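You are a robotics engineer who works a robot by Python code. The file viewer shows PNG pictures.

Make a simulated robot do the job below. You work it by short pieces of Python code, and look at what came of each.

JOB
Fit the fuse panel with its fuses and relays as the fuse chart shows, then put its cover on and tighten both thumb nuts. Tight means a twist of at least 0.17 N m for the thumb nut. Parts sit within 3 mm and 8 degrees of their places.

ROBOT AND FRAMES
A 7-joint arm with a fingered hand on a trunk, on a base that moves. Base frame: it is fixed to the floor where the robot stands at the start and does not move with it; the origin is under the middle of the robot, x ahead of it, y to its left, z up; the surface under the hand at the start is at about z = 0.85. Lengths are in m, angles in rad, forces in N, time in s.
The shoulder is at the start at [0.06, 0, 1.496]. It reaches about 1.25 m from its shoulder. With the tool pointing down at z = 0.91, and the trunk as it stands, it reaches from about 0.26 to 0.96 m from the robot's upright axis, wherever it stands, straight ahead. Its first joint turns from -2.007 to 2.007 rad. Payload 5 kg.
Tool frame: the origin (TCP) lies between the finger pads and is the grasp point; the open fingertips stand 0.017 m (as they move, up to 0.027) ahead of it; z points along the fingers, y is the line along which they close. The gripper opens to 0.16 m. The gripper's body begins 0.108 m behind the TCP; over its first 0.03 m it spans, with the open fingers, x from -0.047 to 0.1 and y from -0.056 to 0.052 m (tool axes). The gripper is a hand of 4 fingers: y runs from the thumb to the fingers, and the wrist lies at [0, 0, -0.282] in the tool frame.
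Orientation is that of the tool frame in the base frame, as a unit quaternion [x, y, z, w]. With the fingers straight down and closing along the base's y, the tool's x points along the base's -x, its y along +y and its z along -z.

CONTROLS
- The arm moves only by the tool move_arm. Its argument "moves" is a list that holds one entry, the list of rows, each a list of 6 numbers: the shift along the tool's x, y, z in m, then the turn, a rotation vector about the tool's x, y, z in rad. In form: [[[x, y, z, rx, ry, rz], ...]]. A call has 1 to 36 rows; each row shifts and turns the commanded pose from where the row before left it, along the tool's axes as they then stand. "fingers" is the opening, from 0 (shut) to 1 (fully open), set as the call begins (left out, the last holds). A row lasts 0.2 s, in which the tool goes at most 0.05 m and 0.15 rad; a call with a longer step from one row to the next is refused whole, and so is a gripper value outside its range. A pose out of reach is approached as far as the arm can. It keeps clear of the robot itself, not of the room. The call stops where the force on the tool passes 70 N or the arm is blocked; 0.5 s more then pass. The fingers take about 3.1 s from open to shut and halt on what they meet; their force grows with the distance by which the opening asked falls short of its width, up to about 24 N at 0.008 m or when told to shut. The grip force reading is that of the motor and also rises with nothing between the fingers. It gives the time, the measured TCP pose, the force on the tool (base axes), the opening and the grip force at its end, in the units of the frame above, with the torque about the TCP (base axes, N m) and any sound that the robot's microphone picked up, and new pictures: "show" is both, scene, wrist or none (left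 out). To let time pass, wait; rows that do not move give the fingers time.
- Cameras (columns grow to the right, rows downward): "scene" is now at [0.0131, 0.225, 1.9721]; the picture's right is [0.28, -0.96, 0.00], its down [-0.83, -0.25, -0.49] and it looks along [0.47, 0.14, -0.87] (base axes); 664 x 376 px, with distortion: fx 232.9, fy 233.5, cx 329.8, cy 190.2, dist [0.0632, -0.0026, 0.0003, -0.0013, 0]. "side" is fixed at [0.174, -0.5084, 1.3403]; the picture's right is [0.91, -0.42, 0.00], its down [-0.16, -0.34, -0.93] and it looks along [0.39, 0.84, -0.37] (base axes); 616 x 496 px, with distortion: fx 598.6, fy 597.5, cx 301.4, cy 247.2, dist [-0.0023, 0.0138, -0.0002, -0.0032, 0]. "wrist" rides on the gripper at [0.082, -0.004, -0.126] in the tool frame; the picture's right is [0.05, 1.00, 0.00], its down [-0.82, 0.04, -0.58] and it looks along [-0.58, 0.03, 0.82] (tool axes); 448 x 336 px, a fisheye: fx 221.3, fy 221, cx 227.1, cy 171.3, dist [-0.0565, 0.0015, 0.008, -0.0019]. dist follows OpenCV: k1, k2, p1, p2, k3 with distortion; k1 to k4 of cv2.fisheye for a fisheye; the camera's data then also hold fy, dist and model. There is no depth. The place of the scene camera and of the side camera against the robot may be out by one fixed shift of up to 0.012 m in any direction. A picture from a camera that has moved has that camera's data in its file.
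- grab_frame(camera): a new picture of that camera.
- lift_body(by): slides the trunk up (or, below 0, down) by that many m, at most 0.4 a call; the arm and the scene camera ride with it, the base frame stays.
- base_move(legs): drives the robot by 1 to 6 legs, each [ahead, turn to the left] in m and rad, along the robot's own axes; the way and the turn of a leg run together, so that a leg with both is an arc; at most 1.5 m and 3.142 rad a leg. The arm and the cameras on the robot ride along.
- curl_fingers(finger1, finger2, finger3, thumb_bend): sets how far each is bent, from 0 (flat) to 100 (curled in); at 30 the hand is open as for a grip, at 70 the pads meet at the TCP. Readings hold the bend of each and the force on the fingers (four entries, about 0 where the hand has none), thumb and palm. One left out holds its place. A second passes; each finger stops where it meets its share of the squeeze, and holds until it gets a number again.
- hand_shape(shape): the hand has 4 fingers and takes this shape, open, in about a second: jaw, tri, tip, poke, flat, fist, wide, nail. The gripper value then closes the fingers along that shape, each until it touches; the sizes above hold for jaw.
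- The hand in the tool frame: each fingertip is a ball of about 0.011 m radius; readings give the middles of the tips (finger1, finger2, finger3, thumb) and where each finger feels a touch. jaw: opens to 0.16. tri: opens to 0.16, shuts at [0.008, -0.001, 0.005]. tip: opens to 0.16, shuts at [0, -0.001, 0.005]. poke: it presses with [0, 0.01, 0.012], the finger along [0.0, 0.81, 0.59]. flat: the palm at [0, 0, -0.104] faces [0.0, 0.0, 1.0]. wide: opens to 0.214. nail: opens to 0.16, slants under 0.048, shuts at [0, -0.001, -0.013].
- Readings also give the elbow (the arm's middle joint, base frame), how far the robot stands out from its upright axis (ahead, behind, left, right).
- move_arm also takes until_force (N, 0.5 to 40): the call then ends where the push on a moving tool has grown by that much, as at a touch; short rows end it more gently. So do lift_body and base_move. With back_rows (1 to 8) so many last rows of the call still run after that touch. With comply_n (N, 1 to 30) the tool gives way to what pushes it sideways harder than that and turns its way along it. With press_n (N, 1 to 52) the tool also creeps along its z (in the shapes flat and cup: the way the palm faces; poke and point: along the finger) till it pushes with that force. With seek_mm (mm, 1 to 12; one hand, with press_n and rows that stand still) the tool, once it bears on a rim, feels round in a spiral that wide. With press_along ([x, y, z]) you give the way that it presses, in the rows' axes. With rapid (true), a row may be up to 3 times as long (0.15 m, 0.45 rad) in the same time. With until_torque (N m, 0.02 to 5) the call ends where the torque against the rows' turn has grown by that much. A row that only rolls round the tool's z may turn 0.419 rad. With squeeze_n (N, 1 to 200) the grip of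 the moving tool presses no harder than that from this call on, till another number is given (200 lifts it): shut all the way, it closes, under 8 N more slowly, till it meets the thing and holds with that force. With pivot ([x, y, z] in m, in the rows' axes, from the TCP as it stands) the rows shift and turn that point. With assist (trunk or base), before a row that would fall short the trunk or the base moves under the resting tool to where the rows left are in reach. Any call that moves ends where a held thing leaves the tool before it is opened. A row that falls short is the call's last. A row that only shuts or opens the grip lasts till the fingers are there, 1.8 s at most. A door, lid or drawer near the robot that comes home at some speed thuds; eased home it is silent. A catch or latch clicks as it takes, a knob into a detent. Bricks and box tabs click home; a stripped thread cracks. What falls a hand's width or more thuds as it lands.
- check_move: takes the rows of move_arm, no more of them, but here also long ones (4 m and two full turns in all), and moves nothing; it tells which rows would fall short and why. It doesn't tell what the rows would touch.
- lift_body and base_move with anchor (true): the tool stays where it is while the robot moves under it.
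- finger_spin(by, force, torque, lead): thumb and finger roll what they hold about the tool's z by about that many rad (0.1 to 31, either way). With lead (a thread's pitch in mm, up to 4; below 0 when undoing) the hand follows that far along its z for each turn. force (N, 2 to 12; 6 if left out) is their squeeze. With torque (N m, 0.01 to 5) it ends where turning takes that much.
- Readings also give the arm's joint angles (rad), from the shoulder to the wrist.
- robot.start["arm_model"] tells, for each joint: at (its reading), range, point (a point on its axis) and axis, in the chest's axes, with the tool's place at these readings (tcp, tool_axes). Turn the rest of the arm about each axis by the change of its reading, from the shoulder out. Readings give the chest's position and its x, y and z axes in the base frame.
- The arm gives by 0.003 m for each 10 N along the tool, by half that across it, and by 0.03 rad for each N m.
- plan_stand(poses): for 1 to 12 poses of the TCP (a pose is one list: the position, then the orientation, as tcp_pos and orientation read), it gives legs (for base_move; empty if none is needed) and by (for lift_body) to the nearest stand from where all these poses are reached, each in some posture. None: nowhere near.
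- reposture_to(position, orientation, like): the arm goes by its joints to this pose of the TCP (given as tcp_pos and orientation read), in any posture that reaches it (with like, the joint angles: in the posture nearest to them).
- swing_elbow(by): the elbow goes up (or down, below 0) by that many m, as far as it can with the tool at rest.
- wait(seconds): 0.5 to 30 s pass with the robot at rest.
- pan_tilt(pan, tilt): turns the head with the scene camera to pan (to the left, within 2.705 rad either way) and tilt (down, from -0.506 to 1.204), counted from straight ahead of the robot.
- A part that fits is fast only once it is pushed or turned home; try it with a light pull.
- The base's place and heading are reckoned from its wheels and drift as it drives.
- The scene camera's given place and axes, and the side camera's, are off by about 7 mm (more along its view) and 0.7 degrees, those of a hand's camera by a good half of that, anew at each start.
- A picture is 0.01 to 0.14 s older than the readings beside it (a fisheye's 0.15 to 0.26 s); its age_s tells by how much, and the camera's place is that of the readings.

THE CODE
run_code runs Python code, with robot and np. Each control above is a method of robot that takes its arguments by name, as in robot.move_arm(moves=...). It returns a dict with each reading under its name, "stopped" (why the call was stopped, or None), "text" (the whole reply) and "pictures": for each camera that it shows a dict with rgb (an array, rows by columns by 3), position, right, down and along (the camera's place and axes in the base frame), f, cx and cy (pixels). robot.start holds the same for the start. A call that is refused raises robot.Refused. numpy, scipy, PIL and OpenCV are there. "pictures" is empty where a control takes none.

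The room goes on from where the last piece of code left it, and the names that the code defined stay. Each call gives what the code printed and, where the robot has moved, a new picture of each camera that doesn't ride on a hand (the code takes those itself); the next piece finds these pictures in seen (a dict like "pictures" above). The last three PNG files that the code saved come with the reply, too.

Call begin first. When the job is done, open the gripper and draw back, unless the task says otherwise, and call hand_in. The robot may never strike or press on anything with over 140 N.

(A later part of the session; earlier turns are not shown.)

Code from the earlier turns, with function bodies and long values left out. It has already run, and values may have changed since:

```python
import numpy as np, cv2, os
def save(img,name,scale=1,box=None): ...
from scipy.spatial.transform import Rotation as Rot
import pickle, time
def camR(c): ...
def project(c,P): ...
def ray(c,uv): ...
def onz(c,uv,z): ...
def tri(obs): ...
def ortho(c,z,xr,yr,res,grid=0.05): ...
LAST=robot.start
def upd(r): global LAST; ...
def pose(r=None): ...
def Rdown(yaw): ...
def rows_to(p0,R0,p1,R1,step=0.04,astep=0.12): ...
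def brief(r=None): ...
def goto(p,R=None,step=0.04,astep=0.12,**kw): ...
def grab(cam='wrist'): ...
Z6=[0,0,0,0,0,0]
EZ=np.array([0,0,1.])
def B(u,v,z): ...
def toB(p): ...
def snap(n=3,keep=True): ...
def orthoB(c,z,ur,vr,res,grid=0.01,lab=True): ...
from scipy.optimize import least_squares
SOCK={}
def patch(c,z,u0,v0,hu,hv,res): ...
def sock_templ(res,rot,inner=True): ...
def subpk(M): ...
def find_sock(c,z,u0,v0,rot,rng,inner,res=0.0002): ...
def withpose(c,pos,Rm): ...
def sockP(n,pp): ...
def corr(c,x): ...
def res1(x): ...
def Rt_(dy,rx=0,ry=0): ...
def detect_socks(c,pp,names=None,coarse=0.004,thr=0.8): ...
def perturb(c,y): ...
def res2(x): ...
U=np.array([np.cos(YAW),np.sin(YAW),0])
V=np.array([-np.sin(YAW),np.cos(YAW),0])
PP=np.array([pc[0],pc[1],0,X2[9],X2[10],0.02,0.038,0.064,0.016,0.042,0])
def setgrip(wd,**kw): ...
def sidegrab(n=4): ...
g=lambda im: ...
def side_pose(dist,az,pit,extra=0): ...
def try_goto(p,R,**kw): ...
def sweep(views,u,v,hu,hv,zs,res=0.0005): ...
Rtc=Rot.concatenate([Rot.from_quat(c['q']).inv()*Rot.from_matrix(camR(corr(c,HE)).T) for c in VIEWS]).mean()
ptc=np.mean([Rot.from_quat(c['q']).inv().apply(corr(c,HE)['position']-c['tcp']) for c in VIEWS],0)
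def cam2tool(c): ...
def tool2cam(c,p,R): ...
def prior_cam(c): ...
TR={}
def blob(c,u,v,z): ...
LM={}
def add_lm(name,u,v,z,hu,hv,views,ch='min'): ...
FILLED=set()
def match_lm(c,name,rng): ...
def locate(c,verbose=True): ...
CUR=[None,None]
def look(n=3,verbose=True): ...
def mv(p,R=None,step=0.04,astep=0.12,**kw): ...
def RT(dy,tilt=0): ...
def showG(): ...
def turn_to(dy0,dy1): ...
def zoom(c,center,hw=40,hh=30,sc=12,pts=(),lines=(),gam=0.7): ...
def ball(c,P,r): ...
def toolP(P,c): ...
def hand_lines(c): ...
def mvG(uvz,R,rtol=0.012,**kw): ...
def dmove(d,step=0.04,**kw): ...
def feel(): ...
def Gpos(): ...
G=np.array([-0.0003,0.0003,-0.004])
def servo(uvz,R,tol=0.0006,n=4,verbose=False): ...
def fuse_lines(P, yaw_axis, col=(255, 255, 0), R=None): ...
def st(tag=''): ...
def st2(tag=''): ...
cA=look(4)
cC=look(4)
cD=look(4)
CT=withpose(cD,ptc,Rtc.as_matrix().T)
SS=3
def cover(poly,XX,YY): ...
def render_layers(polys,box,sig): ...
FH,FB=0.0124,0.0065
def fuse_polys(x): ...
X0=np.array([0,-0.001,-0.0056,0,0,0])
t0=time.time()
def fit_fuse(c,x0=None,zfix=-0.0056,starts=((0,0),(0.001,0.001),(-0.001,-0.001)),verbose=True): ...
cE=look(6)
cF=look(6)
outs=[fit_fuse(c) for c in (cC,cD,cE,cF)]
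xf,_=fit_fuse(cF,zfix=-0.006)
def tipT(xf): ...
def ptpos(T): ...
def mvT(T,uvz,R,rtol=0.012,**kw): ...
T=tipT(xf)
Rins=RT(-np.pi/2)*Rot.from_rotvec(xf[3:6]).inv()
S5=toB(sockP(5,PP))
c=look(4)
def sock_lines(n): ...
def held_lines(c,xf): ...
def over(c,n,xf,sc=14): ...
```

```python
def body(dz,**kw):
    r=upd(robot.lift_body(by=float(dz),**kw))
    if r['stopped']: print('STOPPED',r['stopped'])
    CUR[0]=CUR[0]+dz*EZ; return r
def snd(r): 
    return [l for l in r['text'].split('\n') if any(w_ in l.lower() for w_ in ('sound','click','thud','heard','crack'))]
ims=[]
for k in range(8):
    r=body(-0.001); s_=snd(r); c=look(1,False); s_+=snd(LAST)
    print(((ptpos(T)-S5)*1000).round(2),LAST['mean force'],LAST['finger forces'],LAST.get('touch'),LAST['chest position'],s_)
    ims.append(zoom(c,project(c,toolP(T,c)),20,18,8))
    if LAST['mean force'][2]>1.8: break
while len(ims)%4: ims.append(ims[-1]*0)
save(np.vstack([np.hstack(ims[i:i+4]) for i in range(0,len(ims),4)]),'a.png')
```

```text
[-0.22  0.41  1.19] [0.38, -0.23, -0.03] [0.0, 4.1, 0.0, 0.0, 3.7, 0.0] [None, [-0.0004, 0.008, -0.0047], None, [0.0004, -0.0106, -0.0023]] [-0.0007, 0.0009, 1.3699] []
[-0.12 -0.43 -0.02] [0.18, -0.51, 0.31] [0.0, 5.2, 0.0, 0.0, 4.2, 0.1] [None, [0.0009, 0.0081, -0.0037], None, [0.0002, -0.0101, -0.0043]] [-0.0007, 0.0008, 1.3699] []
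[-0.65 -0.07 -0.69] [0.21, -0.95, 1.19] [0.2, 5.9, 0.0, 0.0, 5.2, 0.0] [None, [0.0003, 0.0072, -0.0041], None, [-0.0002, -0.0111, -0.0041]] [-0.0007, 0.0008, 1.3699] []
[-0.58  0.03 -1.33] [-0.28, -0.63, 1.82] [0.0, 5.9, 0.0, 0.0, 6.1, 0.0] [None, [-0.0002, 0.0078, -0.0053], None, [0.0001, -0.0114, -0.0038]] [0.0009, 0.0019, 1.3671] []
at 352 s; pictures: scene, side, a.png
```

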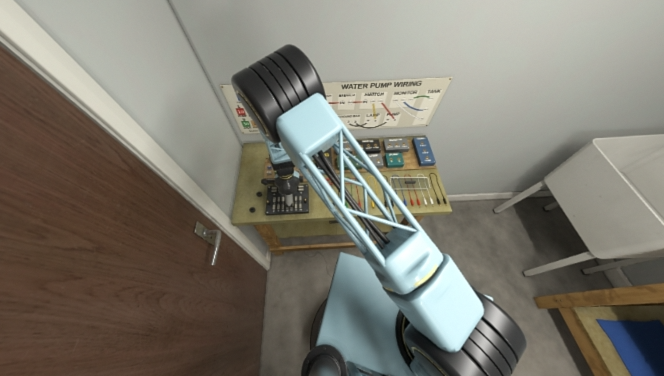

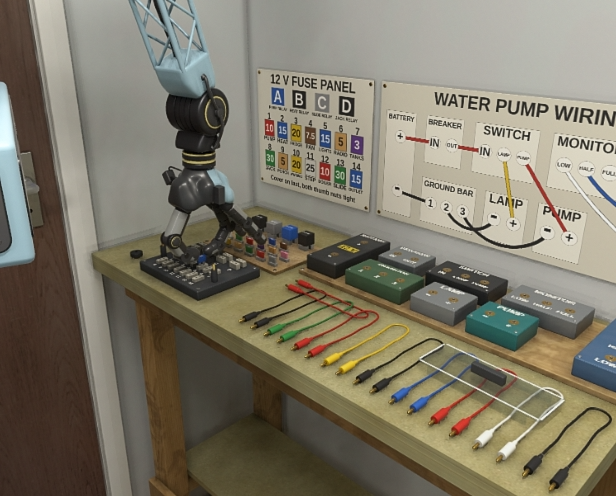

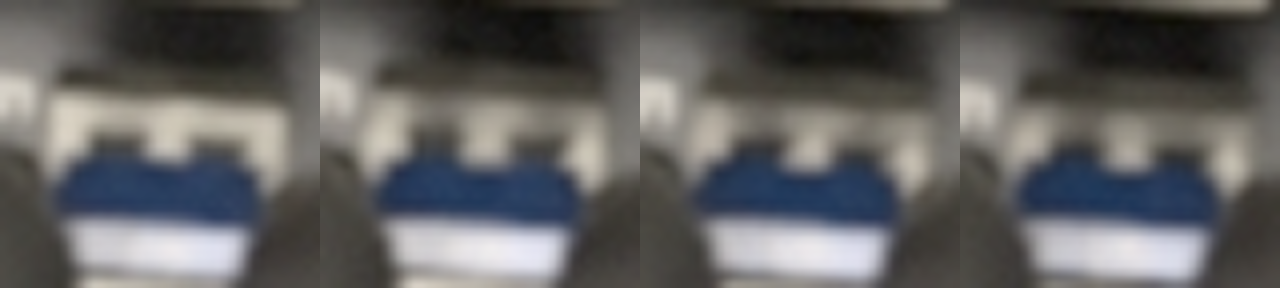

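```python
ims=[]
for k in range(8):
    r=body(-0.001); s_=snd(r); c=look(2,False); s_+=snd(LAST)
    print(((ptpos(T)-S5)*1000).round(2),LAST['mean force'],LAST['finger forces'],LAST.get('touch'),LAST['fingertips'][1],LAST['fingertips'][3],s_)
    ims.append(zoom(c,project(c,toolP(T,c))+[0,3],20,18,8))
    if LAST['mean force'][2]>5: break
while len(ims)%4: ims.append(ims[-1]*0)
save(np.vstack([np.hstack(ims[i:i+4]) for i in range(0,len(ims),4)]),'a.png')
```

```text
[-0.5   0.21 -1.75] [-0.41, -0.4, 2.66] [0.1, 6.0, 0.0, 0.0, 6.4, 0.0] [None, [0.0002, 0.0083, -0.0059], None, [0.0003, -0.0111, -0.0042]] [0.0005, 0.0152, -0.0126] [0.0005, -0.0189, -0.014] []
[-0.42  0.48 -2.39] [-0.76, -0.94, 4.41] [0.0, 6.3, 0.1, 0.0, 7.7, 0.0] [None, [0.0, 0.0083, -0.0051], None, [0.0001, -0.0112, -0.0045]] [0.0005, 0.0152, -0.0126] [0.0005, -0.0189, -0.014] []
[-0.54  0.46 -3.03] [-0.57, -0.68, 5.72] [0.0, 6.3, 0.1, 0.0, 7.6, 0.1] [None, [-0.0009, 0.0082, -0.0051], None, [-0.0012, -0.0109, -0.0051]] [0.0005, 0.0152, -0.0126] [-0.0001, -0.0202, -0.0142] []
at 356 s; pictures: scene, side, a.png
```

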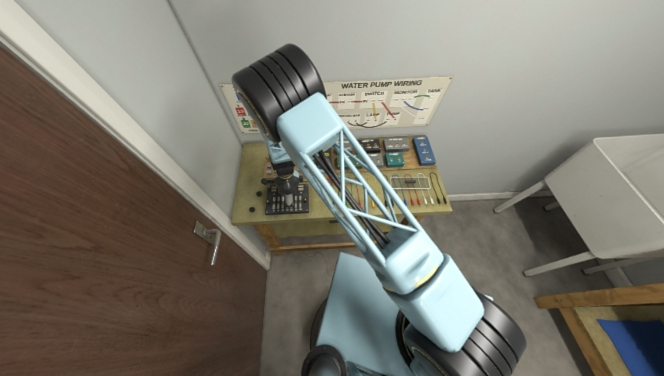

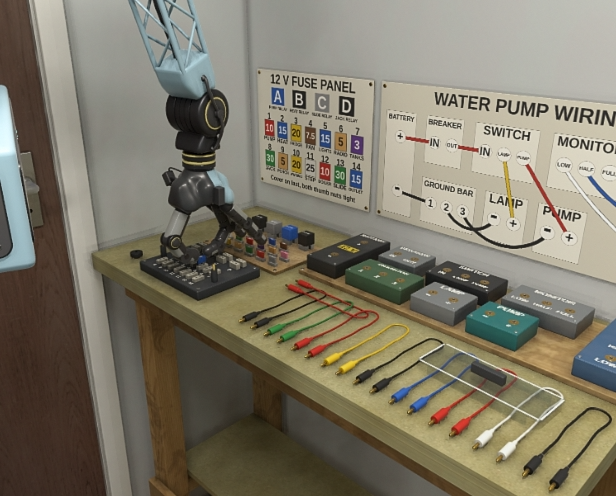

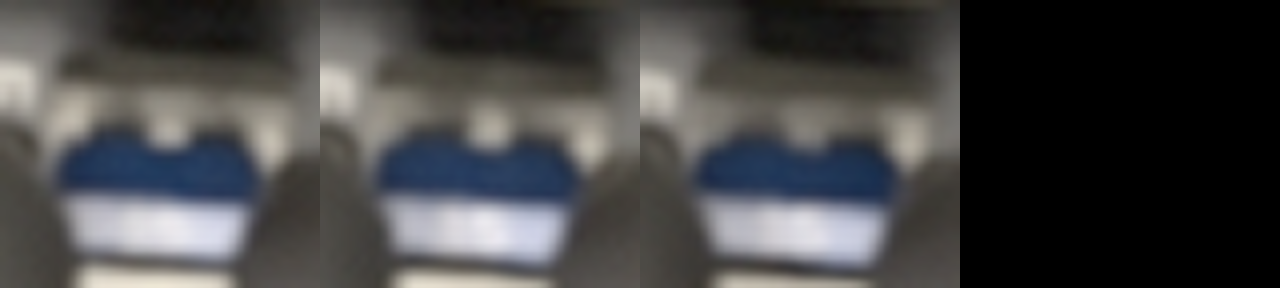

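```python
c=look(6)
def world_fuse_lines(n,depth):
    P=sockP(n,PP)+EZ*(FH+FB-depth); L=[]
    q=lambda y,x,z:P+y*U+x*V-z*EZ
    L.append(([q(-.00955,-.00255,0),q(.00955,-.00255,0),q(.00955,.00255,0),q(-.00955,.00255,0),q(-.00955,-.00255,0)],(255,255,0)))
    L.append(([q(-.00925,.0022,FH),q(.00925,.0022,FH)],(255,0,255)))
    return L
uv=project(c,toolP(T,c))+[0,3]
save(np.hstack([zoom(c,uv,17,17,14,lines=sock_lines(5)+world_fuse_lines(5,d_),gam=0.6) for d_ in (0,0.0015,0.003)]),'a.png')
x2,vis=fit_fuse(c,x0=xf,zfix=-0.007); print((ptpos(tipT(x2))-S5)*1000)
x2,vis=fit_fuse(c,x0=xf,zfix=-0.008); print((ptpos(tipT(x2))-S5)*1000)
save(vis,'b.png')
```

```text
loc n=23 med=0.20 shift [ 0.7  0.2 -0.2 -0.1  1.5 -0.1]
  fit top [-0.92 -1.43 -7.  ] rot deg [-1.1 -5.7  1.5] tip [-2.79 -1.08 11.8 ] sig 0.95 rms 14.5
[-0.6425 -0.632  -2.0451]
  fit top [-0.28 -1.42 -8.  ] rot deg [-1.  -5.9  1.6] tip [-2.24 -1.11 10.8 ] sig 0.96 rms 14.7
[-0.6496 -0.1055 -1.0211]
at 357 s; pictures: scene, side, a.png, b.png
```

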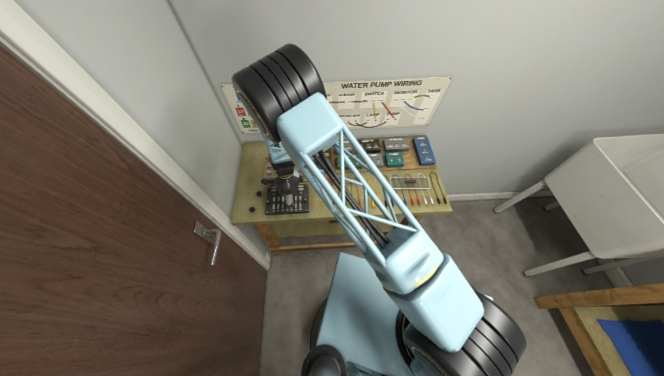

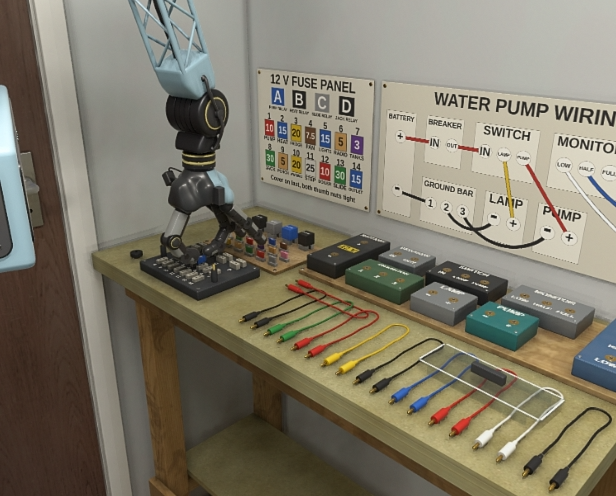

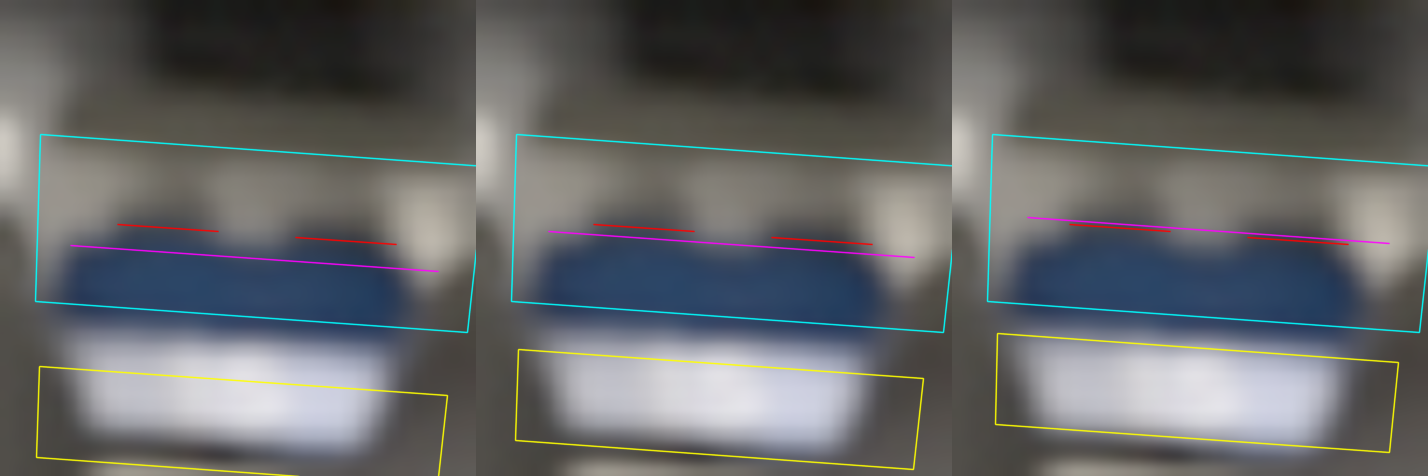

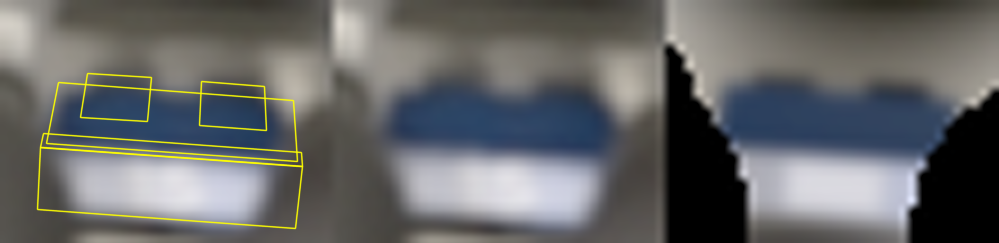

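```python
for n in SOCK:
    P=toB(sockP(n,PP)); f_=find_sock(c,P[2],P[0],P[1],SOCK[n][2],0.0015,True); f2=find_sock(c,P[2],P[0],P[1],SOCK[n][2],0.0015,False)
    if f_ and f_[2]>0.7: print(n,((np.array(f_[:2])-P[:2])*1000).round(2),round(float(f_[2]),2),None if f2 is None else ((np.array(f2[:2])-P[:2])*1000).round(2))
for n in c['lm']:
    if n in LM:
        m=match_lm(c,n,0.0012)
        if m is not None: print(n,((toB(onz(c,m,LM[n]['P'][2])[0])-LM[n]['P'])*1000).round(2))
save(orthoB(c,PP[3],(0.54,0.68),(0.29,0.44),0.00014),'a.png')
```

```text
1 [ 0.12 -0.03] 0.94 [-0.02 -0.05]
8 [ 0.13 -0.07] 0.96 [-0.08 -0.21]
2 [-0.01 -0.02] 0.98 [0.11 0.07]
9 [ 0.24 -0.07] 0.85 [ 0.04 -0.  ]
3 [-0.14  0.09] 0.96 [ 0.02 -0.02]
10 [0.1  0.04] 0.92 [0.04 0.08]
7 [-0.13  0.02] 0.98 [-0.04 -0.18]
A1 [-0.   -0.02] 0.98 [-0.26  0.  ]
A2 [-0.01  0.01] 0.98 [-0.13 -0.07]
B1 [-0.06  0.12] 0.82 [-0.41 -0.02]
B2 [-0.03 -0.02] 0.9 [-0.3   0.18]
(1, 4) [-0.06 -0.05  0.  ]
(2, 2) [0.15 0.01 0.  ]
(2, 3) [0.16 0.15 0.  ]
(3, 3) [0.33 0.   0.  ]
Rblue [0.67 0.42 0.  ]
LA [-0.13  0.02  0.  ]
LB [ 0.18 -0.08  0.  ]
LC [-0.01  0.19  0.  ]
LD [ 0.03 -0.19  0.  ]
L8 [-0.22  0.03  0.  ]
L9 [-0.25  0.1   0.  ]
L10 [-0.33  0.08  0.  ]
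L11 [-0.29 -0.05  0.  ]
at 357 s; pictures: a.png
```

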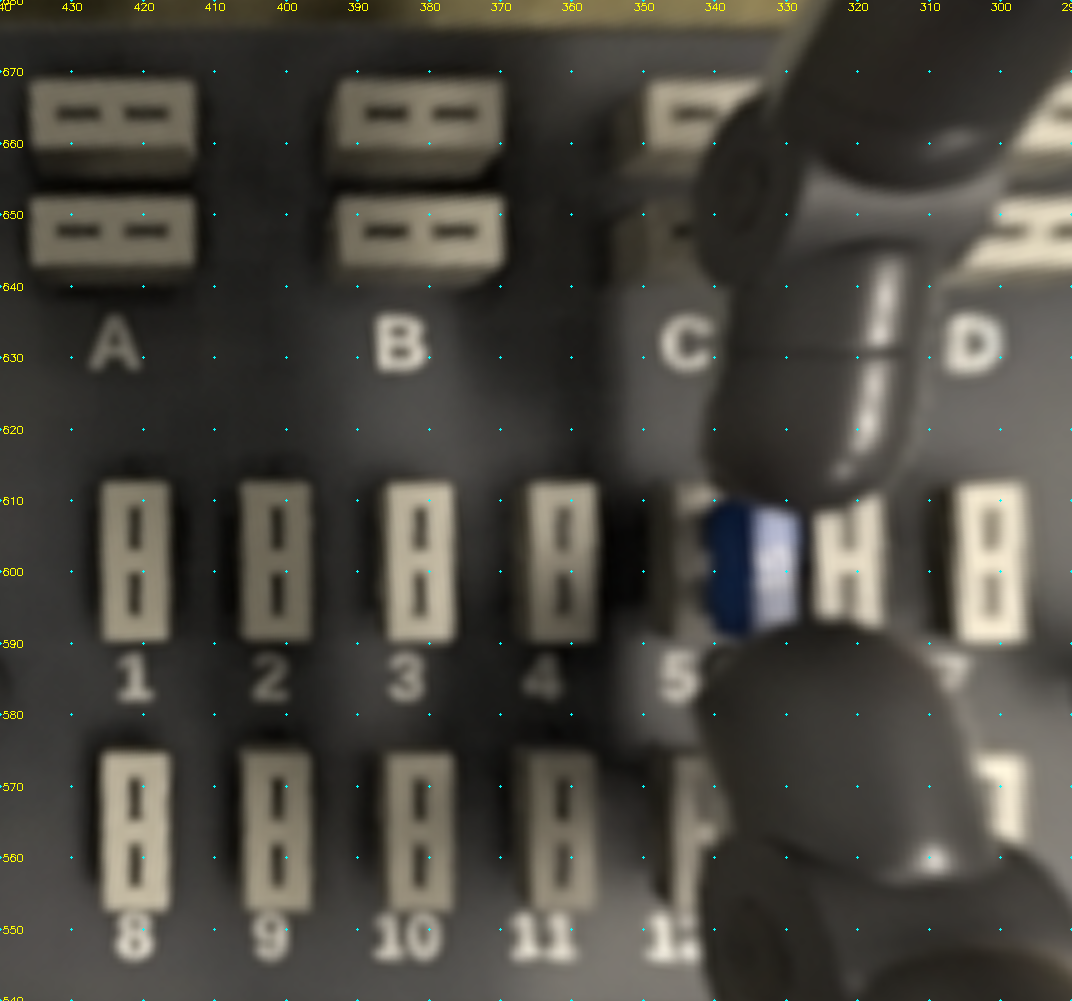

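```python
def rep(c,T,S_,tag=''):
    print(tag,((ptpos(T)-S_)*1000).round(2),'F',toB(np.array(LAST['mean force'])).round(1),'ff',LAST['finger forces'][1],LAST['finger forces'][4],'touch',None if not LAST.get('touch') else (LAST['touch'][1],LAST['touch'][3]),'tips',LAST['fingertips'][1][1:],LAST['fingertips'][3][1:],snd(LAST))
ims=[]
def shot(c,T): ims.append(zoom(c,project(c,toolP(T,c))+[0,3],20,18,8))
def sheet(name='a.png'):
    L=list(ims)
    while len(L)%4: L.append(L[-1]*0)
    save(np.vstack([np.hstack(L[i:i+4]) for i in range(0,len(L),4)]),name)
body(0.0015); c=look(2,False); rep(c,T,S5); shot(c,T)
dmove((0,-0.001,0)); c=look(2,False); rep(c,T,S5); shot(c,T)
for k in range(6):
    r=body(-0.001); print(snd(r),end=''); c=look(2,False); rep(c,T,S5); shot(c,T)
    if LAST['mean force'][2]>8: break
sheet()
```

```text
[-0.67 -0.28 -2.79] F [ 0.1 -0.1  1.9] ff 4.0 3.8 touch ([0.0001, 0.0085, -0.0057], [-0.0008, -0.0108, -0.0045]) tips [0.0152, -0.0126] [-0.0191, -0.0139] []
 [-0.67 -0.29 -2.7 ] F [-0.  -0.   2.1] ff 4.0 3.9 touch ([0.0007, 0.0077, -0.0054], [-0.0015, -0.0109, -0.0043]) tips [0.0152, -0.0126] [-0.0191, -0.0147] []
[] [-0.62 -0.28 -2.94] F [-1.  -0.4  5.5] ff 5.1 6.6 touch ([0.0002, 0.0082, -0.0052], [-0.0011, -0.011, -0.0046]) tips [0.0152, -0.0126] [-0.0191, -0.0147] []
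[] [-0.56 -0.81 -3.09] F [-0.7 -0.2  5.8] ff 4.8 6.8 touch ([-0.0006, 0.008, -0.0048], [-0.0004, -0.0109, -0.0052]) tips [0.0152, -0.0126] [-0.0191, -0.0147] []
[] [-0.4  -0.49 -3.42] F [-0.6  0.1  7.6] ff 5.3 7.8 touch ([0.0002, 0.0086, -0.0056], [-0.0011, -0.0106, -0.0054]) tips [0.0152, -0.0126] [-0.0191, -0.0147] []
[] [ 0.2  -0.67 -5.11] F [1.7 0.2 6.2] ff 6.3 3.9 touch ([0.0005, 0.0085, -0.0062], [0.0, -0.0108, -0.0052]) tips [0.014, -0.0152] [-0.0204, -0.0151] []
[] [ 0.38 -0.24 -5.37] F [ 1.1 -0.3  7.5] ff 7.3 4.7 touch ([-0.0014, 0.0078, -0.005], [0.0004, -0.011, -0.0068]) tips [0.014, -0.0152] [-0.0204, -0.0151] []
[] [-0.17 -0.74 -6.51] F [-0.1  0.1  8.3] ff 6.2 5.7 touch ([-0.0003, 0.0075, -0.0063], [0.0005, -0.0117, -0.0063]) tips [0.014, -0.0152] [-0.0204, -0.0151] []
at 367 s; pictures: scene, side, a.png
```

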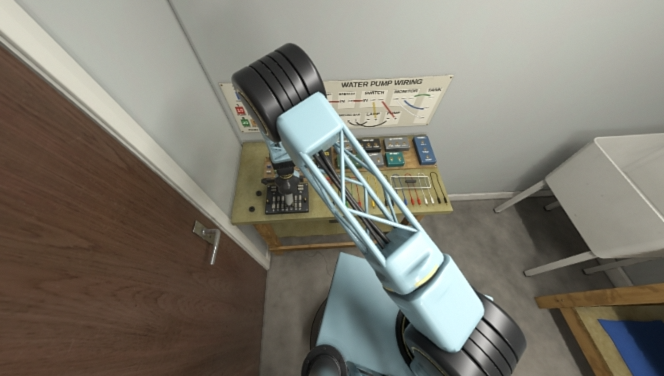

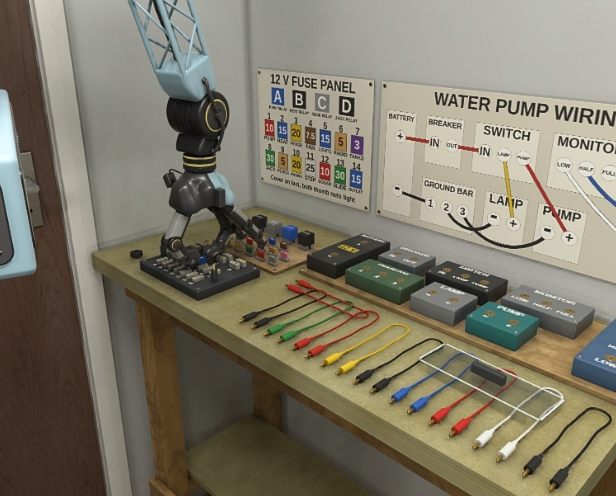

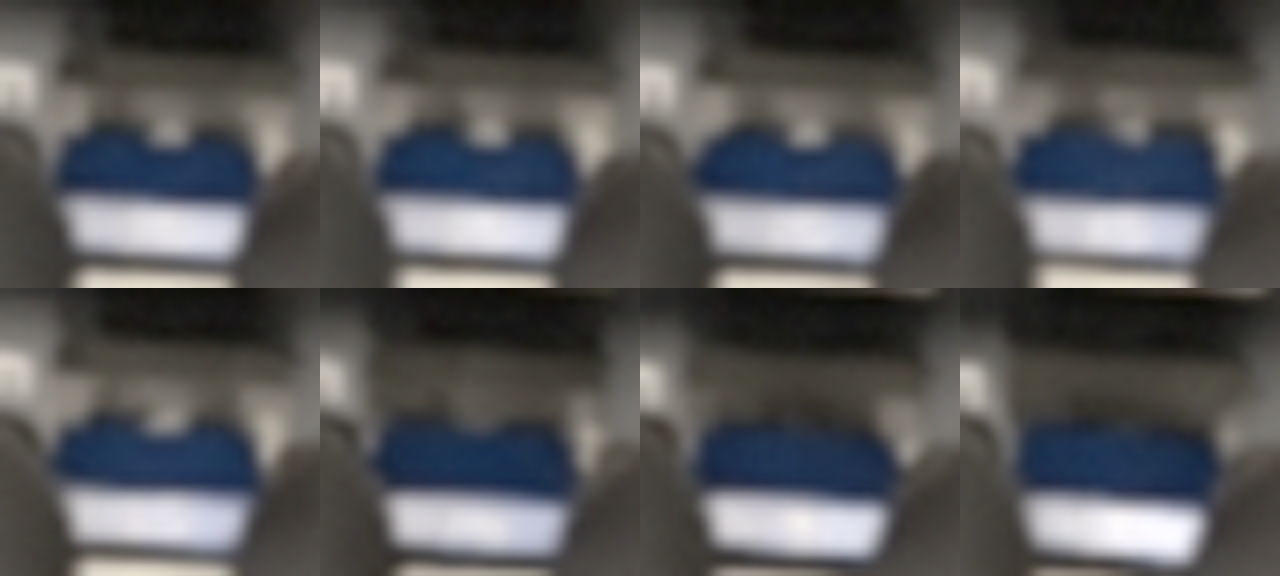

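```python
ims=[]
for k in range(8):
    r=body(-0.001); print(snd(r),end=''); c=look(2,False); rep(c,T,S5); shot(c,T)
    if LAST['mean force'][2]>12: break
sheet(); print(LAST['text'])
```

```text
[] [-1.2  -0.3  -7.96] F [-1.1  0.   7.2] ff 4.9 6.8 touch ([0.0, 0.0071, -0.0083], [0.0003, -0.0123, -0.0073]) tips [0.014, -0.0152] [-0.0204, -0.0151] []
[] [-1.42 -0.4  -8.7 ] F [-3.1 -0.3  7.9] ff 3.9 8.5 touch ([-0.0002, 0.0067, -0.0068], [-0.0001, -0.0128, -0.0068]) tips [0.014, -0.0152] [-0.0204, -0.0151] []
[] [-1.51 -0.44 -9.4 ] F [-3.3 -0.4  8.4] ff 3.5 9.4 touch ([0.0, 0.0072, -0.0056], [0.0001, -0.0131, -0.0067]) tips [0.0155, -0.0127] [-0.0202, -0.0155] []
[] [-1.46 -0.3  -9.66] F [-3.6 -1.  10.7] ff 4.3 11.2 touch ([0.0, 0.0068, -0.0063], [-0.0003, -0.0133, -0.0072]) tips [0.0155, -0.0127] [-0.0202, -0.0155] []
[] [ -1.24  -0.56 -10.55] F [-3.4  0.2 12. ] ff 3.8 10.4 touch ([0.0001, 0.0073, -0.0077], [-0.0002, -0.0133, -0.0085]) tips [0.0155, -0.0127] [-0.0213, -0.016] []
[] [ -1.21  -0.41 -11.27] F [-1.5 -0.9 12.3] ff 5.2 11.2 touch ([0.0002, 0.0073, -0.0068], [-0.0006, -0.0137, -0.009]) tips [0.0155, -0.0127] [-0.0213, -0.016] []
t: 374.3
tcp_pos: [0.4527, 0.5218, 0.8796]
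orientation: [0.571, 0.821, -0.004, -0.02]
ft_force: [-2.3, -1.4, 11.3]
mean force: [-1.1, -1.35, 12.27]
wrist_torque: [-0.03, 0.06, -0.02]
gripper_width: 0.1337
gripper_force: 8.3
shape: fingers
bend: [2.0, 73.0, 0.0, 56.0]
finger forces: [0.0, 5.2, 0.0, 0.0, 11.2, 0.1]
fingertips: [[0.03, 0.125, -0.0153], [0.0002, 0.0155, -0.0127], [-0.0308, 0.1259, -0.017], [0.0011, -0.0213, -0.016]]
touch: [-, [0.0002, 0.0073, -0.0068], -, [-0.0006, -0.0137, -0.009]]
joint angles: [-1.016, 1.033, -0.141, 1.742, 0.415, 0.414, 0.201]
elbow: [0.303, 0.3808, 1.5705]
trunk travel left (down, up): [-0.708, 0.282]
robot x, y, heading: [-0.0006, 0.0006, -0.004]
stands out: [0.6, 0.31, 0.622, 0.35]
chest position: [-0.0005, -0.0005, 1.3537]
chest axes: [[1.0, -0.0001, 0.0004], [0.0001, 1.0, 0.0002], [-0.0004, -0.0002, 1.0]]
head pan, tilt: [0.29, 1.054]
at 374 s; pictures: scene, side, a.png
```

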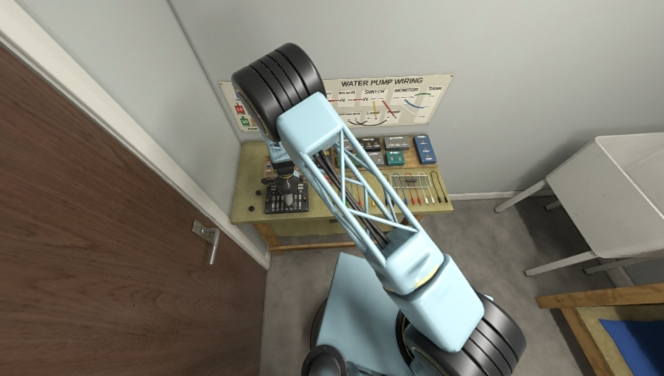

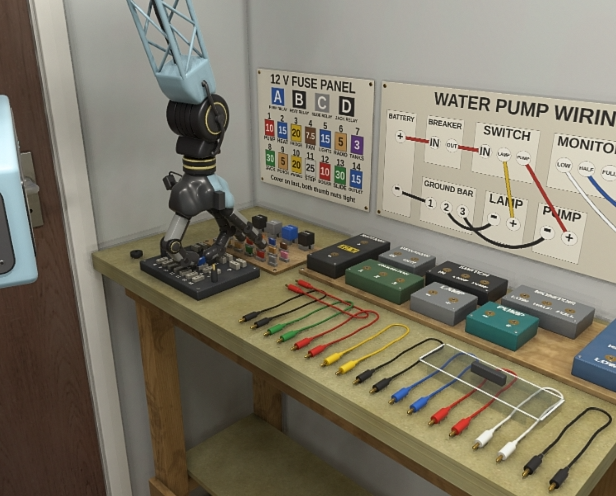

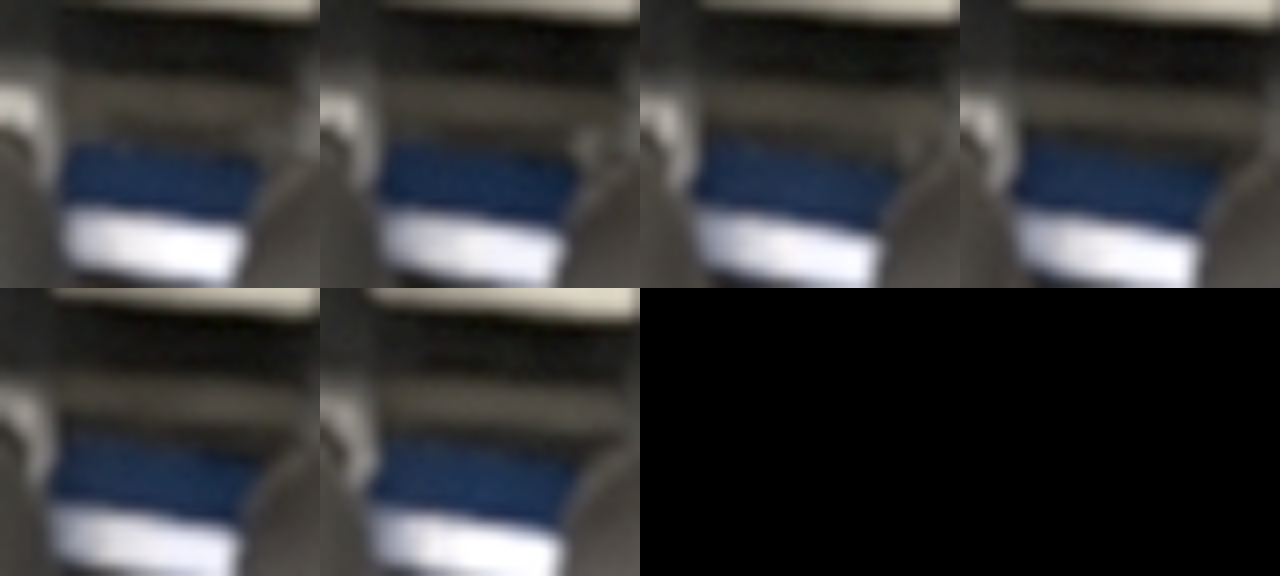

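```python
body(0.004); c=look(1,False); rep(c,T,S5)
setgrip(0.021); st2(); 
body(0.016); FILLED.add(5)
c=look(1); st2()
mvG((0.60,0.34,0.95),RT(-np.pi/2),step=0.02)
vs_=[]
for (u,v,z,dy) in [(0.60,0.37,0.94,-np.pi/2),(0.60,0.27,0.95,-np.pi/2),(0.63,0.34,0.95,0),(0.69,0.34,0.95,0)]:
    mvG((u,v,z),RT(dy)); vs_.append(look(3))
print('top z',sweep(vs_[1:],S5[0],S5[1],0.011,0.004,np.arange(0.885,0.90,0.0002),0.00025), 'expected seated',PP[3]+FH)
save(np.hstack([orthoB(c,PP[3]+FH,(0.58,0.625),(0.32,0.36),0.00011,0.005) for c in vs_]),'a.png')
save(np.hstack([zoom(c,project(c,B(*S5)+EZ*0.006),20,20,9,lines=world_fuse_lines(5,0.0065)) for c in vs_]),'b.png')
```

```text
[-1.02 -0.36 -9.91] F [ 0.  -0.4  4. ] ff 3.1 4.6 touch ([-0.0004, 0.0076, -0.0085], [-0.0003, -0.0132, -0.0068]) tips [0.0155, -0.0127] [-0.0207, -0.015] []
 [602.3 341.8 885.6] w 0.0208 g 0.0 mF [-0.26, -0.31, 0.63] [2.0, 70.0, 1.0, 55.0] [0.0, 0.0, 0.0, 0.0, 0.7, 0.1] tips [0.0003, 0.0207, -0.0125] [-0.0003, -0.0229, -0.0144] touch [None, None, None, [-0.0003, -0.0125, -0.009]]
  loc n=29 med=0.20 shift [ 0.3  0.7 -0.7 -0.4  0.8 -0.7]
 [602.8 341.9 900. ] w 0.0208 g 0.0 mF [0.15, -0.26, 0.26] [2.0, 70.0, 1.0, 55.0] [0.1, 0.0, 0.0, 0.0, 0.0, 0.1] tips [0.0003, 0.0207, -0.0125] [-0.0003, -0.0229, -0.0144] touch None
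  loc n=28 med=0.11 shift [ 0.2 -1.2  0.4 -1.9  0.6 -0.6]
  loc n=24 med=0.13 shift [ 0.1  1.1 -0.   0.   0.9 -1.6]
  loc n=42 med=0.10 shift [-0.5  0.1 -0.3  0.1  2.4 -0.2]
  loc n=27 med=0.09 shift [-0.5 -0.1  0.3 -0.6  0.1  0.8]
top z (np.float64(0.8914), np.float32(0.76)) expected seated 0.8910091812270701
at 391 s; pictures: scene, side, a.png, b.png
```

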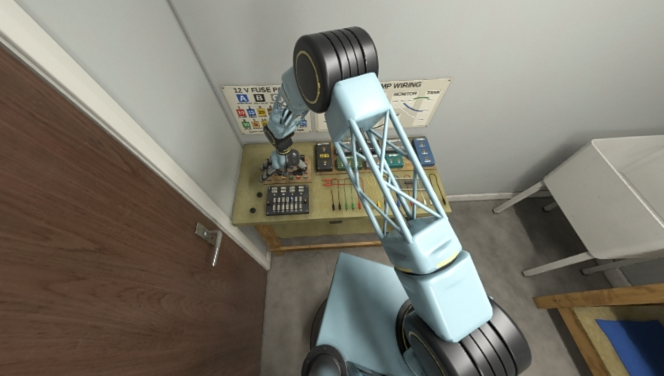

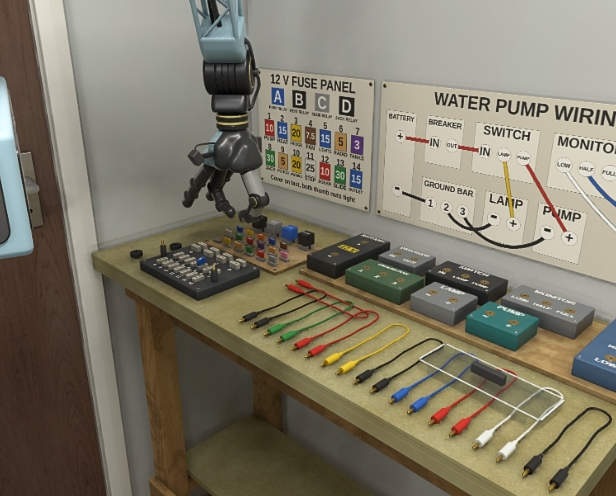

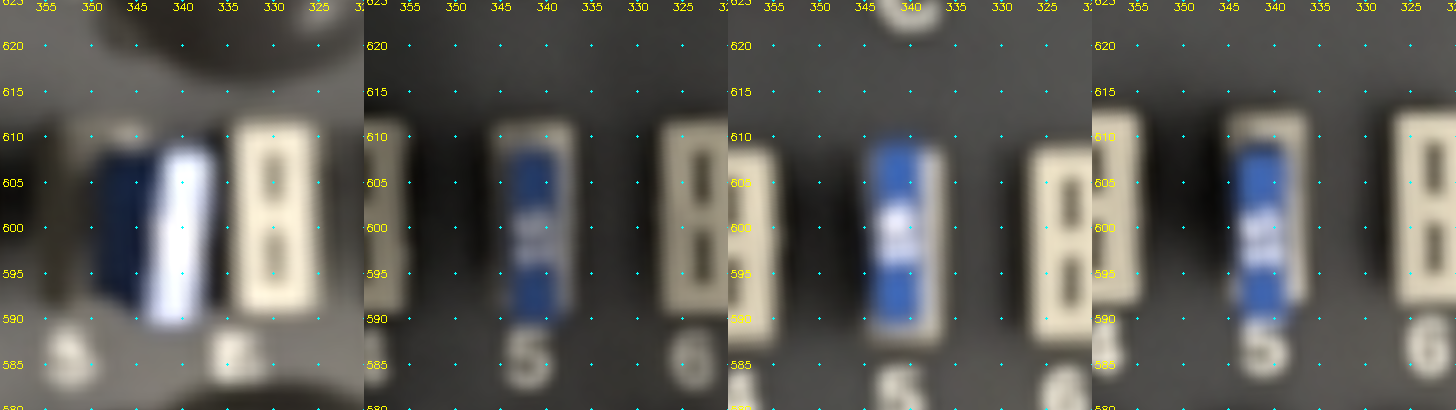

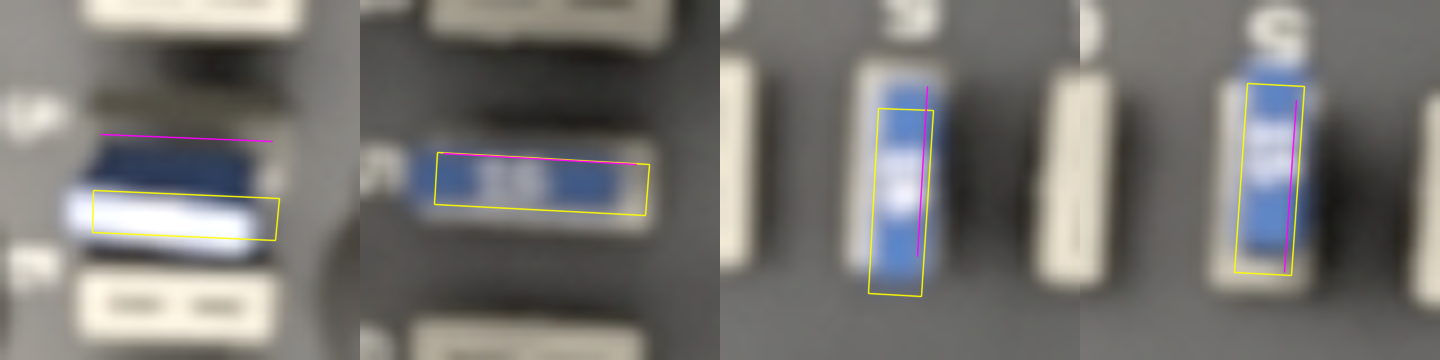

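```python
setgrip(0.016); print(LAST['fingertips'])
def thumbT(tilt): return np.array([0,LAST['fingertips'][3][1]+0.001,-0.0032])
Rp=RT(-np.pi/2,0.08); TP=thumbT(0.08); Stop=S5+[0,0,FH]
mvT(TP,Stop+[0.002,0,0.05],Rp); c=look(1)
for z in (0.012,0.005,0.005): mvT(TP,Stop+[0.002,0,z],Rp,step=0.01); c=look(1,False); rep(c,TP,Stop)
for k in range(24):
    r=body(-0.001); print(snd(r),end=''); c=look(1,False); rep(c,TP,Stop)
    if LAST['mean force'][2]>20: break
body(0.001*(k+1)+0.006); c=look(1,False); rep(c,TP,Stop)
mvG((0.60,0.34,0.95),RT(-np.pi/2),step=0.02)
vs_=[]
for (u,v,z,dy) in [(0.60,0.37,0.94,-np.pi/2),(0.60,0.27,0.95,-np.pi/2)]:
    mvG((u,v,z),RT(dy)); vs_.append(look(3))
save(np.hstack([zoom(c,project(c,B(*S5)+EZ*0.006),20,20,12,lines=world_fuse_lines(5,0.0065)) for c in vs_]),'b.png')
```

```text
[[0.0296, 0.1184, -0.009], [-0.0004, 0.0184, -0.0123], [-0.0301, 0.1229, -0.0126], [0.0, -0.0205, -0.0139]]
  loc n=35 med=0.15 shift [ 0.8 -0.1 -0.  -0.2  0.5 -0.5]
 [ 2.16 -0.59 12.52] F [ 0.4 -0.2 -0.2] ff 0.1 0.0 touch None tips [0.0184, -0.0123] [-0.0205, -0.0139] []
 [2.28 0.16 4.78] F [ 0.   0.  -0.2] ff 0.1 0.1 touch None tips [0.0184, -0.0123] [-0.0205, -0.0139] []
 [1.48 0.47 5.43] F [ 0.3  0.1 -0.3] ff 0.0 0.1 touch None tips [0.0184, -0.0123] [-0.0205, -0.0139] []
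[] [1.84 0.02 4.96] F [-0.  -0.2  0.1] ff 0.1 0.0 touch None tips [0.0184, -0.0123] [-0.0205, -0.0139] []
[] [2.05 0.31 3.64] F [ 0.3 -0.2  0.3] ff 0.0 0.1 touch None tips [0.0184, -0.0123] [-0.0205, -0.0139] []
[] [1.74 0.08 2.32] F [0.1 0.1 0.6] ff 0.0 0.5 touch (None, [-0.0002, -0.0144, -0.0021]) tips [0.0184, -0.0123] [-0.0205, -0.0139] []
[] [1.72 0.28 2.08] F [-0.4 -0.5  2.6] ff 0.0 2.2 touch (None, [-0.0009, -0.016, -0.0014]) tips [0.0184, -0.0123] [-0.0207, -0.0141] []
[] [2.12 0.3  2.09] F [ 0.6 -0.6  3.9] ff 0.0 3.7 touch (None, [0.0004, -0.0163, -0.0011]) tips [0.0184, -0.0123] [-0.0214, -0.0143] []
[] [1.78 0.32 1.82] F [ 1.5 -0.4  5.8] ff 0.1 6.0 touch (None, [0.0002, -0.0172, -0.0025]) tips [0.0184, -0.0123] [-0.02, -0.0145] []
[] [ 2.34 -0.32  1.54] F [0.6 0.3 7.7] ff 0.0 7.1 touch (None, [0.0005, -0.0182, -0.0021]) tips [0.0184, -0.0123] [-0.02, -0.0145] []
['heard: snap'] [ 1.97 -0.15  0.36] F [0.2 0.1 5.9] ff 0.0 5.1 touch (None, [0.0002, -0.0172, -0.0021]) tips [0.0184, -0.0123] [-0.0222, -0.0141] []
[] [ 1.51 -0.02 -0.04] F [-0.5 -0.4  7.9] ff 0.1 7.7 touch (None, [-0.0001, -0.021, -0.002]) tips [0.0184, -0.0123] [-0.0199, -0.014] []
[] [ 1.59  0.07 -0.78] F [-0.6 -0.6 10.1] ff 0.0 9.7 touch (None, [0.0001, -0.0207, -0.0019]) tips [0.0184, -0.0123] [-0.0199, -0.014] []
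[] [ 1.93  0.09 -1.24] F [ 0.4 -0.5  9.8] ff 0.2 9.9 touch (None, [0.0003, -0.0216, -0.0032]) tips [0.0184, -0.0123] [-0.0212, -0.0146] []
[] [ 1.37  0.14 -1.36] F [-0.3 -0.5 12.2] ff 0.0 12.2 touch (None, [0.0003, -0.0213, -0.0031]) tips [0.0184, -0.0123] [-0.0201, -0.0155] []
[] [ 1.46  0.16 -1.39] F [-0.3 -0.6 13.4] ff 0.0 13.4 touch (None, [-0.0005, -0.0219, -0.003]) tips [0.0184, -0.0123] [-0.0212, -0.0141] []
[] [ 1.33  0.17 -1.3 ] F [-0.6 -1.1 16.2] ff 0.1 16.2 touch (None, [-0.0006, -0.0218, -0.0025]) tips [0.0184, -0.0123] [-0.0212, -0.0141] []
[] [ 1.15  0.16 -1.43] F [-1.  -0.9 17.9] ff 0.0 18.1 touch (None, [-0.0004, -0.0226, -0.003]) tips [0.0184, -0.0123] [-0.0212, -0.0141] []
[] [ 0.9   0.2  -1.69] F [-1.6 -1.7 19.8] ff 0.1 19.8 touch (None, [-0.0008, -0.0215, -0.0026]) tips [0.0184, -0.0123] [-0.02, -0.0157] []
[] [ 1.02  0.2  -1.82] F [-3.4 -1.3 22.7] ff 0.0 22.8 touch (None, [-0.0015, -0.022, -0.0032]) tips [0.0184, -0.0123] [-0.0218, -0.0151] []
 [ 1.67 -0.11 11.87] F [-0.2 -0.  -0.3] ff 0.0 0.1 touch None tips [0.0184, -0.0123] [-0.0215, -0.0136] []
  loc n=26 med=0.09 shift [ 0.8 -0.6 -0.7 -0.2 -0.8 -1.4]
  loc n=27 med=0.12 shift [-0.4  1.7 -0.2 -0.4  2.  -1.2]
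at 429 s; pictures: scene, side, b.png
```

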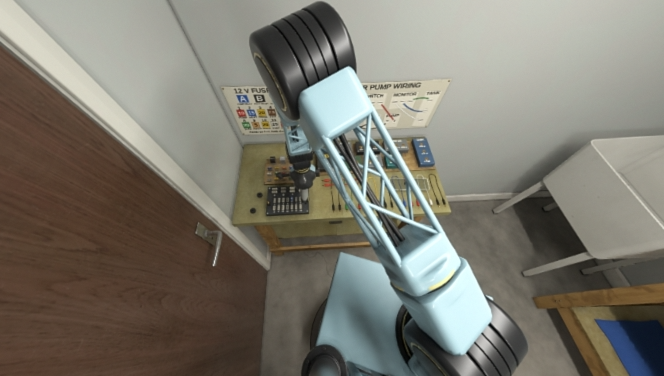

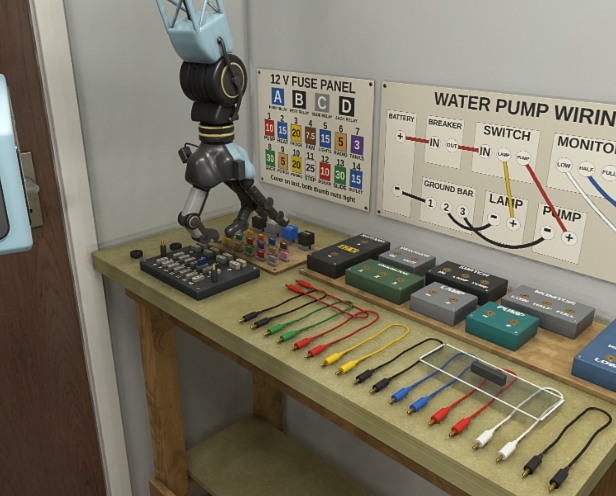

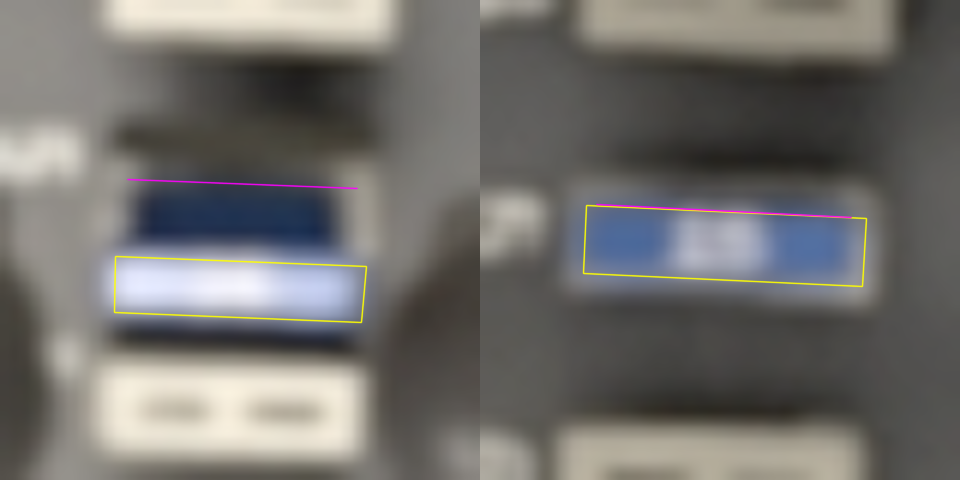

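```python
DY=[-np.pi/2]
def travel(uvz,dy,tilt=0,zs=0.95):
    # rise, turn and move at a safe height
    g0=Gpos()
    if g0[2]<zs-0.005: mvG((g0[0],g0[1],zs),CUR[1],step=0.015)
    n=int(max(1,np.ceil(abs(dy-DY[0])/1.7))); g0=Gpos(); d0=DY[0]
    for i in range(1,n+1):
        q=g0+(np.array([uvz[0],uvz[1],max(zs,uvz[2])])-g0)*i/n
        r=mvG(q,RT(d0+(dy-d0)*i/n,tilt),step=0.03,astep=0.14)
        assert not r['stopped']
    DY[0]=dy
def pick_fuse(key,dy,tilt=0.19,sq=2,zg=None,log=True):
    u,v=TR[key]; R=RT(dy,tilt); zg=zg or 0.8764-0.0095*tilt
    if LAST['shape']!='nail' : upd(robot.hand_shape(shape='nail'))
    travel((u,v,0.93),dy,tilt); setgrip(0.021); look(1,False)
    mvG((u,v,0.90),R,step=0.015); look(1,False)
    servo((u,v,0.886),R); 
    if log: st2('above')
    assert max(LAST['finger forces'])<0.5
    c=servo((u,v,zg),R,n=3); st2('down')
    assert max(LAST['finger forces'])<4
    upd(robot.move_arm(moves=[[Z6]],fingers=0.006/0.16,squeeze_n=sq)); upd(robot.wait(seconds=0.5)); st2('closed')
    return c
def held(): return LAST['finger forces'][1]>0.4 and LAST['finger forces'][4]>0.4
c=pick_fuse((1,2),-np.pi)
ims=[]
for k in range(10):
    r=dmove((0,0,0.0012)); c=look(1,False); st2()
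    if k in (0,2,4,9): ims.append(zoom(c,project(c,toolP(G,c)),22,22,8))
    if not held(): ims.append(zoom(c,project(c,toolP(G,c)),22,22,8)); break
sheet()
```

```text
above [724.6 420.6 886. ] w 0.0196 g 0.0 mF [-0.15, 0.21, 0.06] [1.0, 70.0, 3.0, 55.0] [0.0, 0.1, 0.1, 0.0, 0.0, 0.0] tips [0.0, 0.0208, -0.0127] [0.0001, -0.0224, -0.014] touch None
down [724.8 419.8 875. ] w 0.0196 g 0.0 mF [-0.04, -0.1, -0.05] [1.0, 70.0, 3.0, 55.0] [0.0, 0.0, 0.0, 0.1, 0.2, 0.0] tips [0.0, 0.0208, -0.0127] [0.0001, -0.0224, -0.014] touch None
closed [724.8 419.8 875. ] w 0.0134 g 2.3 mF [0.65, -0.64, 1.04] [10.0, 72.0, 8.0, 57.0] [0.1, 2.3, 0.0, 0.0, 0.6, 0.0] tips [-0.0003, 0.017, -0.0122] [-0.0006, -0.019, -0.0148] touch [None, [-0.0003, 0.0099, -0.0037], None, [0.0003, -0.0088, -0.0088]]
 [725.  419.8 876.3] w 0.0129 g 1.8 mF [0.29, -0.71, 0.25] [10.0, 72.0, 8.0, 57.0] [0.0, 1.6, 0.1, 0.1, 0.8, 0.1] tips [-0.0003, 0.017, -0.0122] [-0.0006, -0.019, -0.0148] touch [None, [-0.0005, 0.01, -0.0031], None, [0.0006, -0.0093, -0.0073]]
 [725.2 420.1 877.1] w 0.0128 g 1.9 mF [0.02, -0.22, 0.37] [10.0, 72.0, 8.0, 58.0] [0.1, 1.0, 0.0, 0.0, 0.6, 0.0] tips [-0.0006, 0.0166, -0.0118] [0.0001, -0.0194, -0.0149] touch [None, [-0.0007, 0.0095, -0.0026], None, [0.0002, -0.0103, -0.0036]]
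 [725.4 420.  878.5] w 0.0128 g 2.5 mF [-0.14, 0.4, 0.32] [10.0, 72.0, 8.0, 58.0] [0.1, 0.7, 0.1, 0.0, 1.0, 0.0] tips [-0.0006, 0.0166, -0.0118] [-0.0005, -0.0191, -0.0148] touch [None, [0.0005, 0.0093, -0.0032], None, [-0.0011, -0.0096, -0.0016]]
 [724.6 420.3 879.1] w 0.0128 g 2.0 mF [0.02, -0.1, 0.33] [10.0, 72.0, 8.0, 58.0] [0.1, 0.7, 0.0, 0.0, 0.8, 0.0] tips [-0.0006, 0.0166, -0.0118] [-0.0001, -0.0194, -0.0146] touch [None, [-0.0002, 0.0084, -0.0029], None, [0.0005, -0.0101, -0.0015]]
 [724.7 419.8 880.7] w 0.0128 g 1.9 mF [-0.07, 0.25, -0.11] [10.0, 72.0, 8.0, 58.0] [0.1, 0.8, 0.1, 0.0, 1.2, 0.0] tips [-0.0006, 0.0166, -0.0118] [-0.0001, -0.0194, -0.0146] touch [None, [-0.0019, 0.0088, -0.0027], None, [-0.0003, -0.0102, -0.0016]]
 [724.9 420.1 882.3] w 0.0128 g 1.9 mF [-0.04, 0.08, 0.13] [10.0, 72.0, 8.0, 58.0] [0.1, 1.0, 0.0, 0.0, 0.9, 0.0] tips [-0.0006, 0.0166, -0.0118] [-0.0001, -0.0194, -0.0146] touch [None, [-0.0011, 0.0092, -0.0029], None, [-0.0001, -0.0092, -0.0022]]
 [725.  419.5 882.9] w 0.0128 g 1.8 mF [0.04, 0.16, -0.01] [10.0, 72.0, 8.0, 58.0] [0.0, 0.8, 0.0, 0.0, 1.0, 0.0] tips [-0.0006, 0.0166, -0.0118] [-0.0001, -0.0194, -0.0146] touch [None, [-0.0018, 0.009, -0.0026], None, [-0.0019, -0.0097, -0.0022]]
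 [725.2 419.9 883.6] w 0.0128 g 1.7 mF [-0.05, 0.0, -0.15] [10.0, 72.0, 8.0, 58.0] [0.0, 0.9, 0.0, 0.0, 0.9, 0.1] tips [-0.0006, 0.0166, -0.0118] [-0.0001, -0.0194, -0.0146] touch [None, [-0.001, 0.0092, -0.0026], None, [-0.0009, -0.0101, -0.0021]]
 [724.4 420.4 885.3] w 0.0128 g 2.3 mF [-0.02, -0.15, 0.29] [10.0, 72.0, 8.0, 58.0] [0.0, 1.0, 0.0, 0.1, 0.9, 0.0] tips [-0.0006, 0.0166, -0.0118] [-0.0001, -0.0194, -0.0146] touch [None, [-0.0009, 0.0081, -0.0031], None, [-0.0011, -0.0099, -0.0035]]
 [724.6 420.  886.5] w 0.0128 g 1.7 mF [0.08, -0.07, -0.07] [10.0, 72.0, 8.0, 58.0] [0.0, 0.9, 0.0, 0.0, 0.9, 0.0] tips [-0.0006, 0.0166, -0.0118] [-0.0001, -0.0194, -0.0146] touch [None, [-0.0004, 0.0084, -0.0034], None, [-0.0005, -0.0101, -0.0023]]
at 452 s; pictures: scene, side, a.png
```

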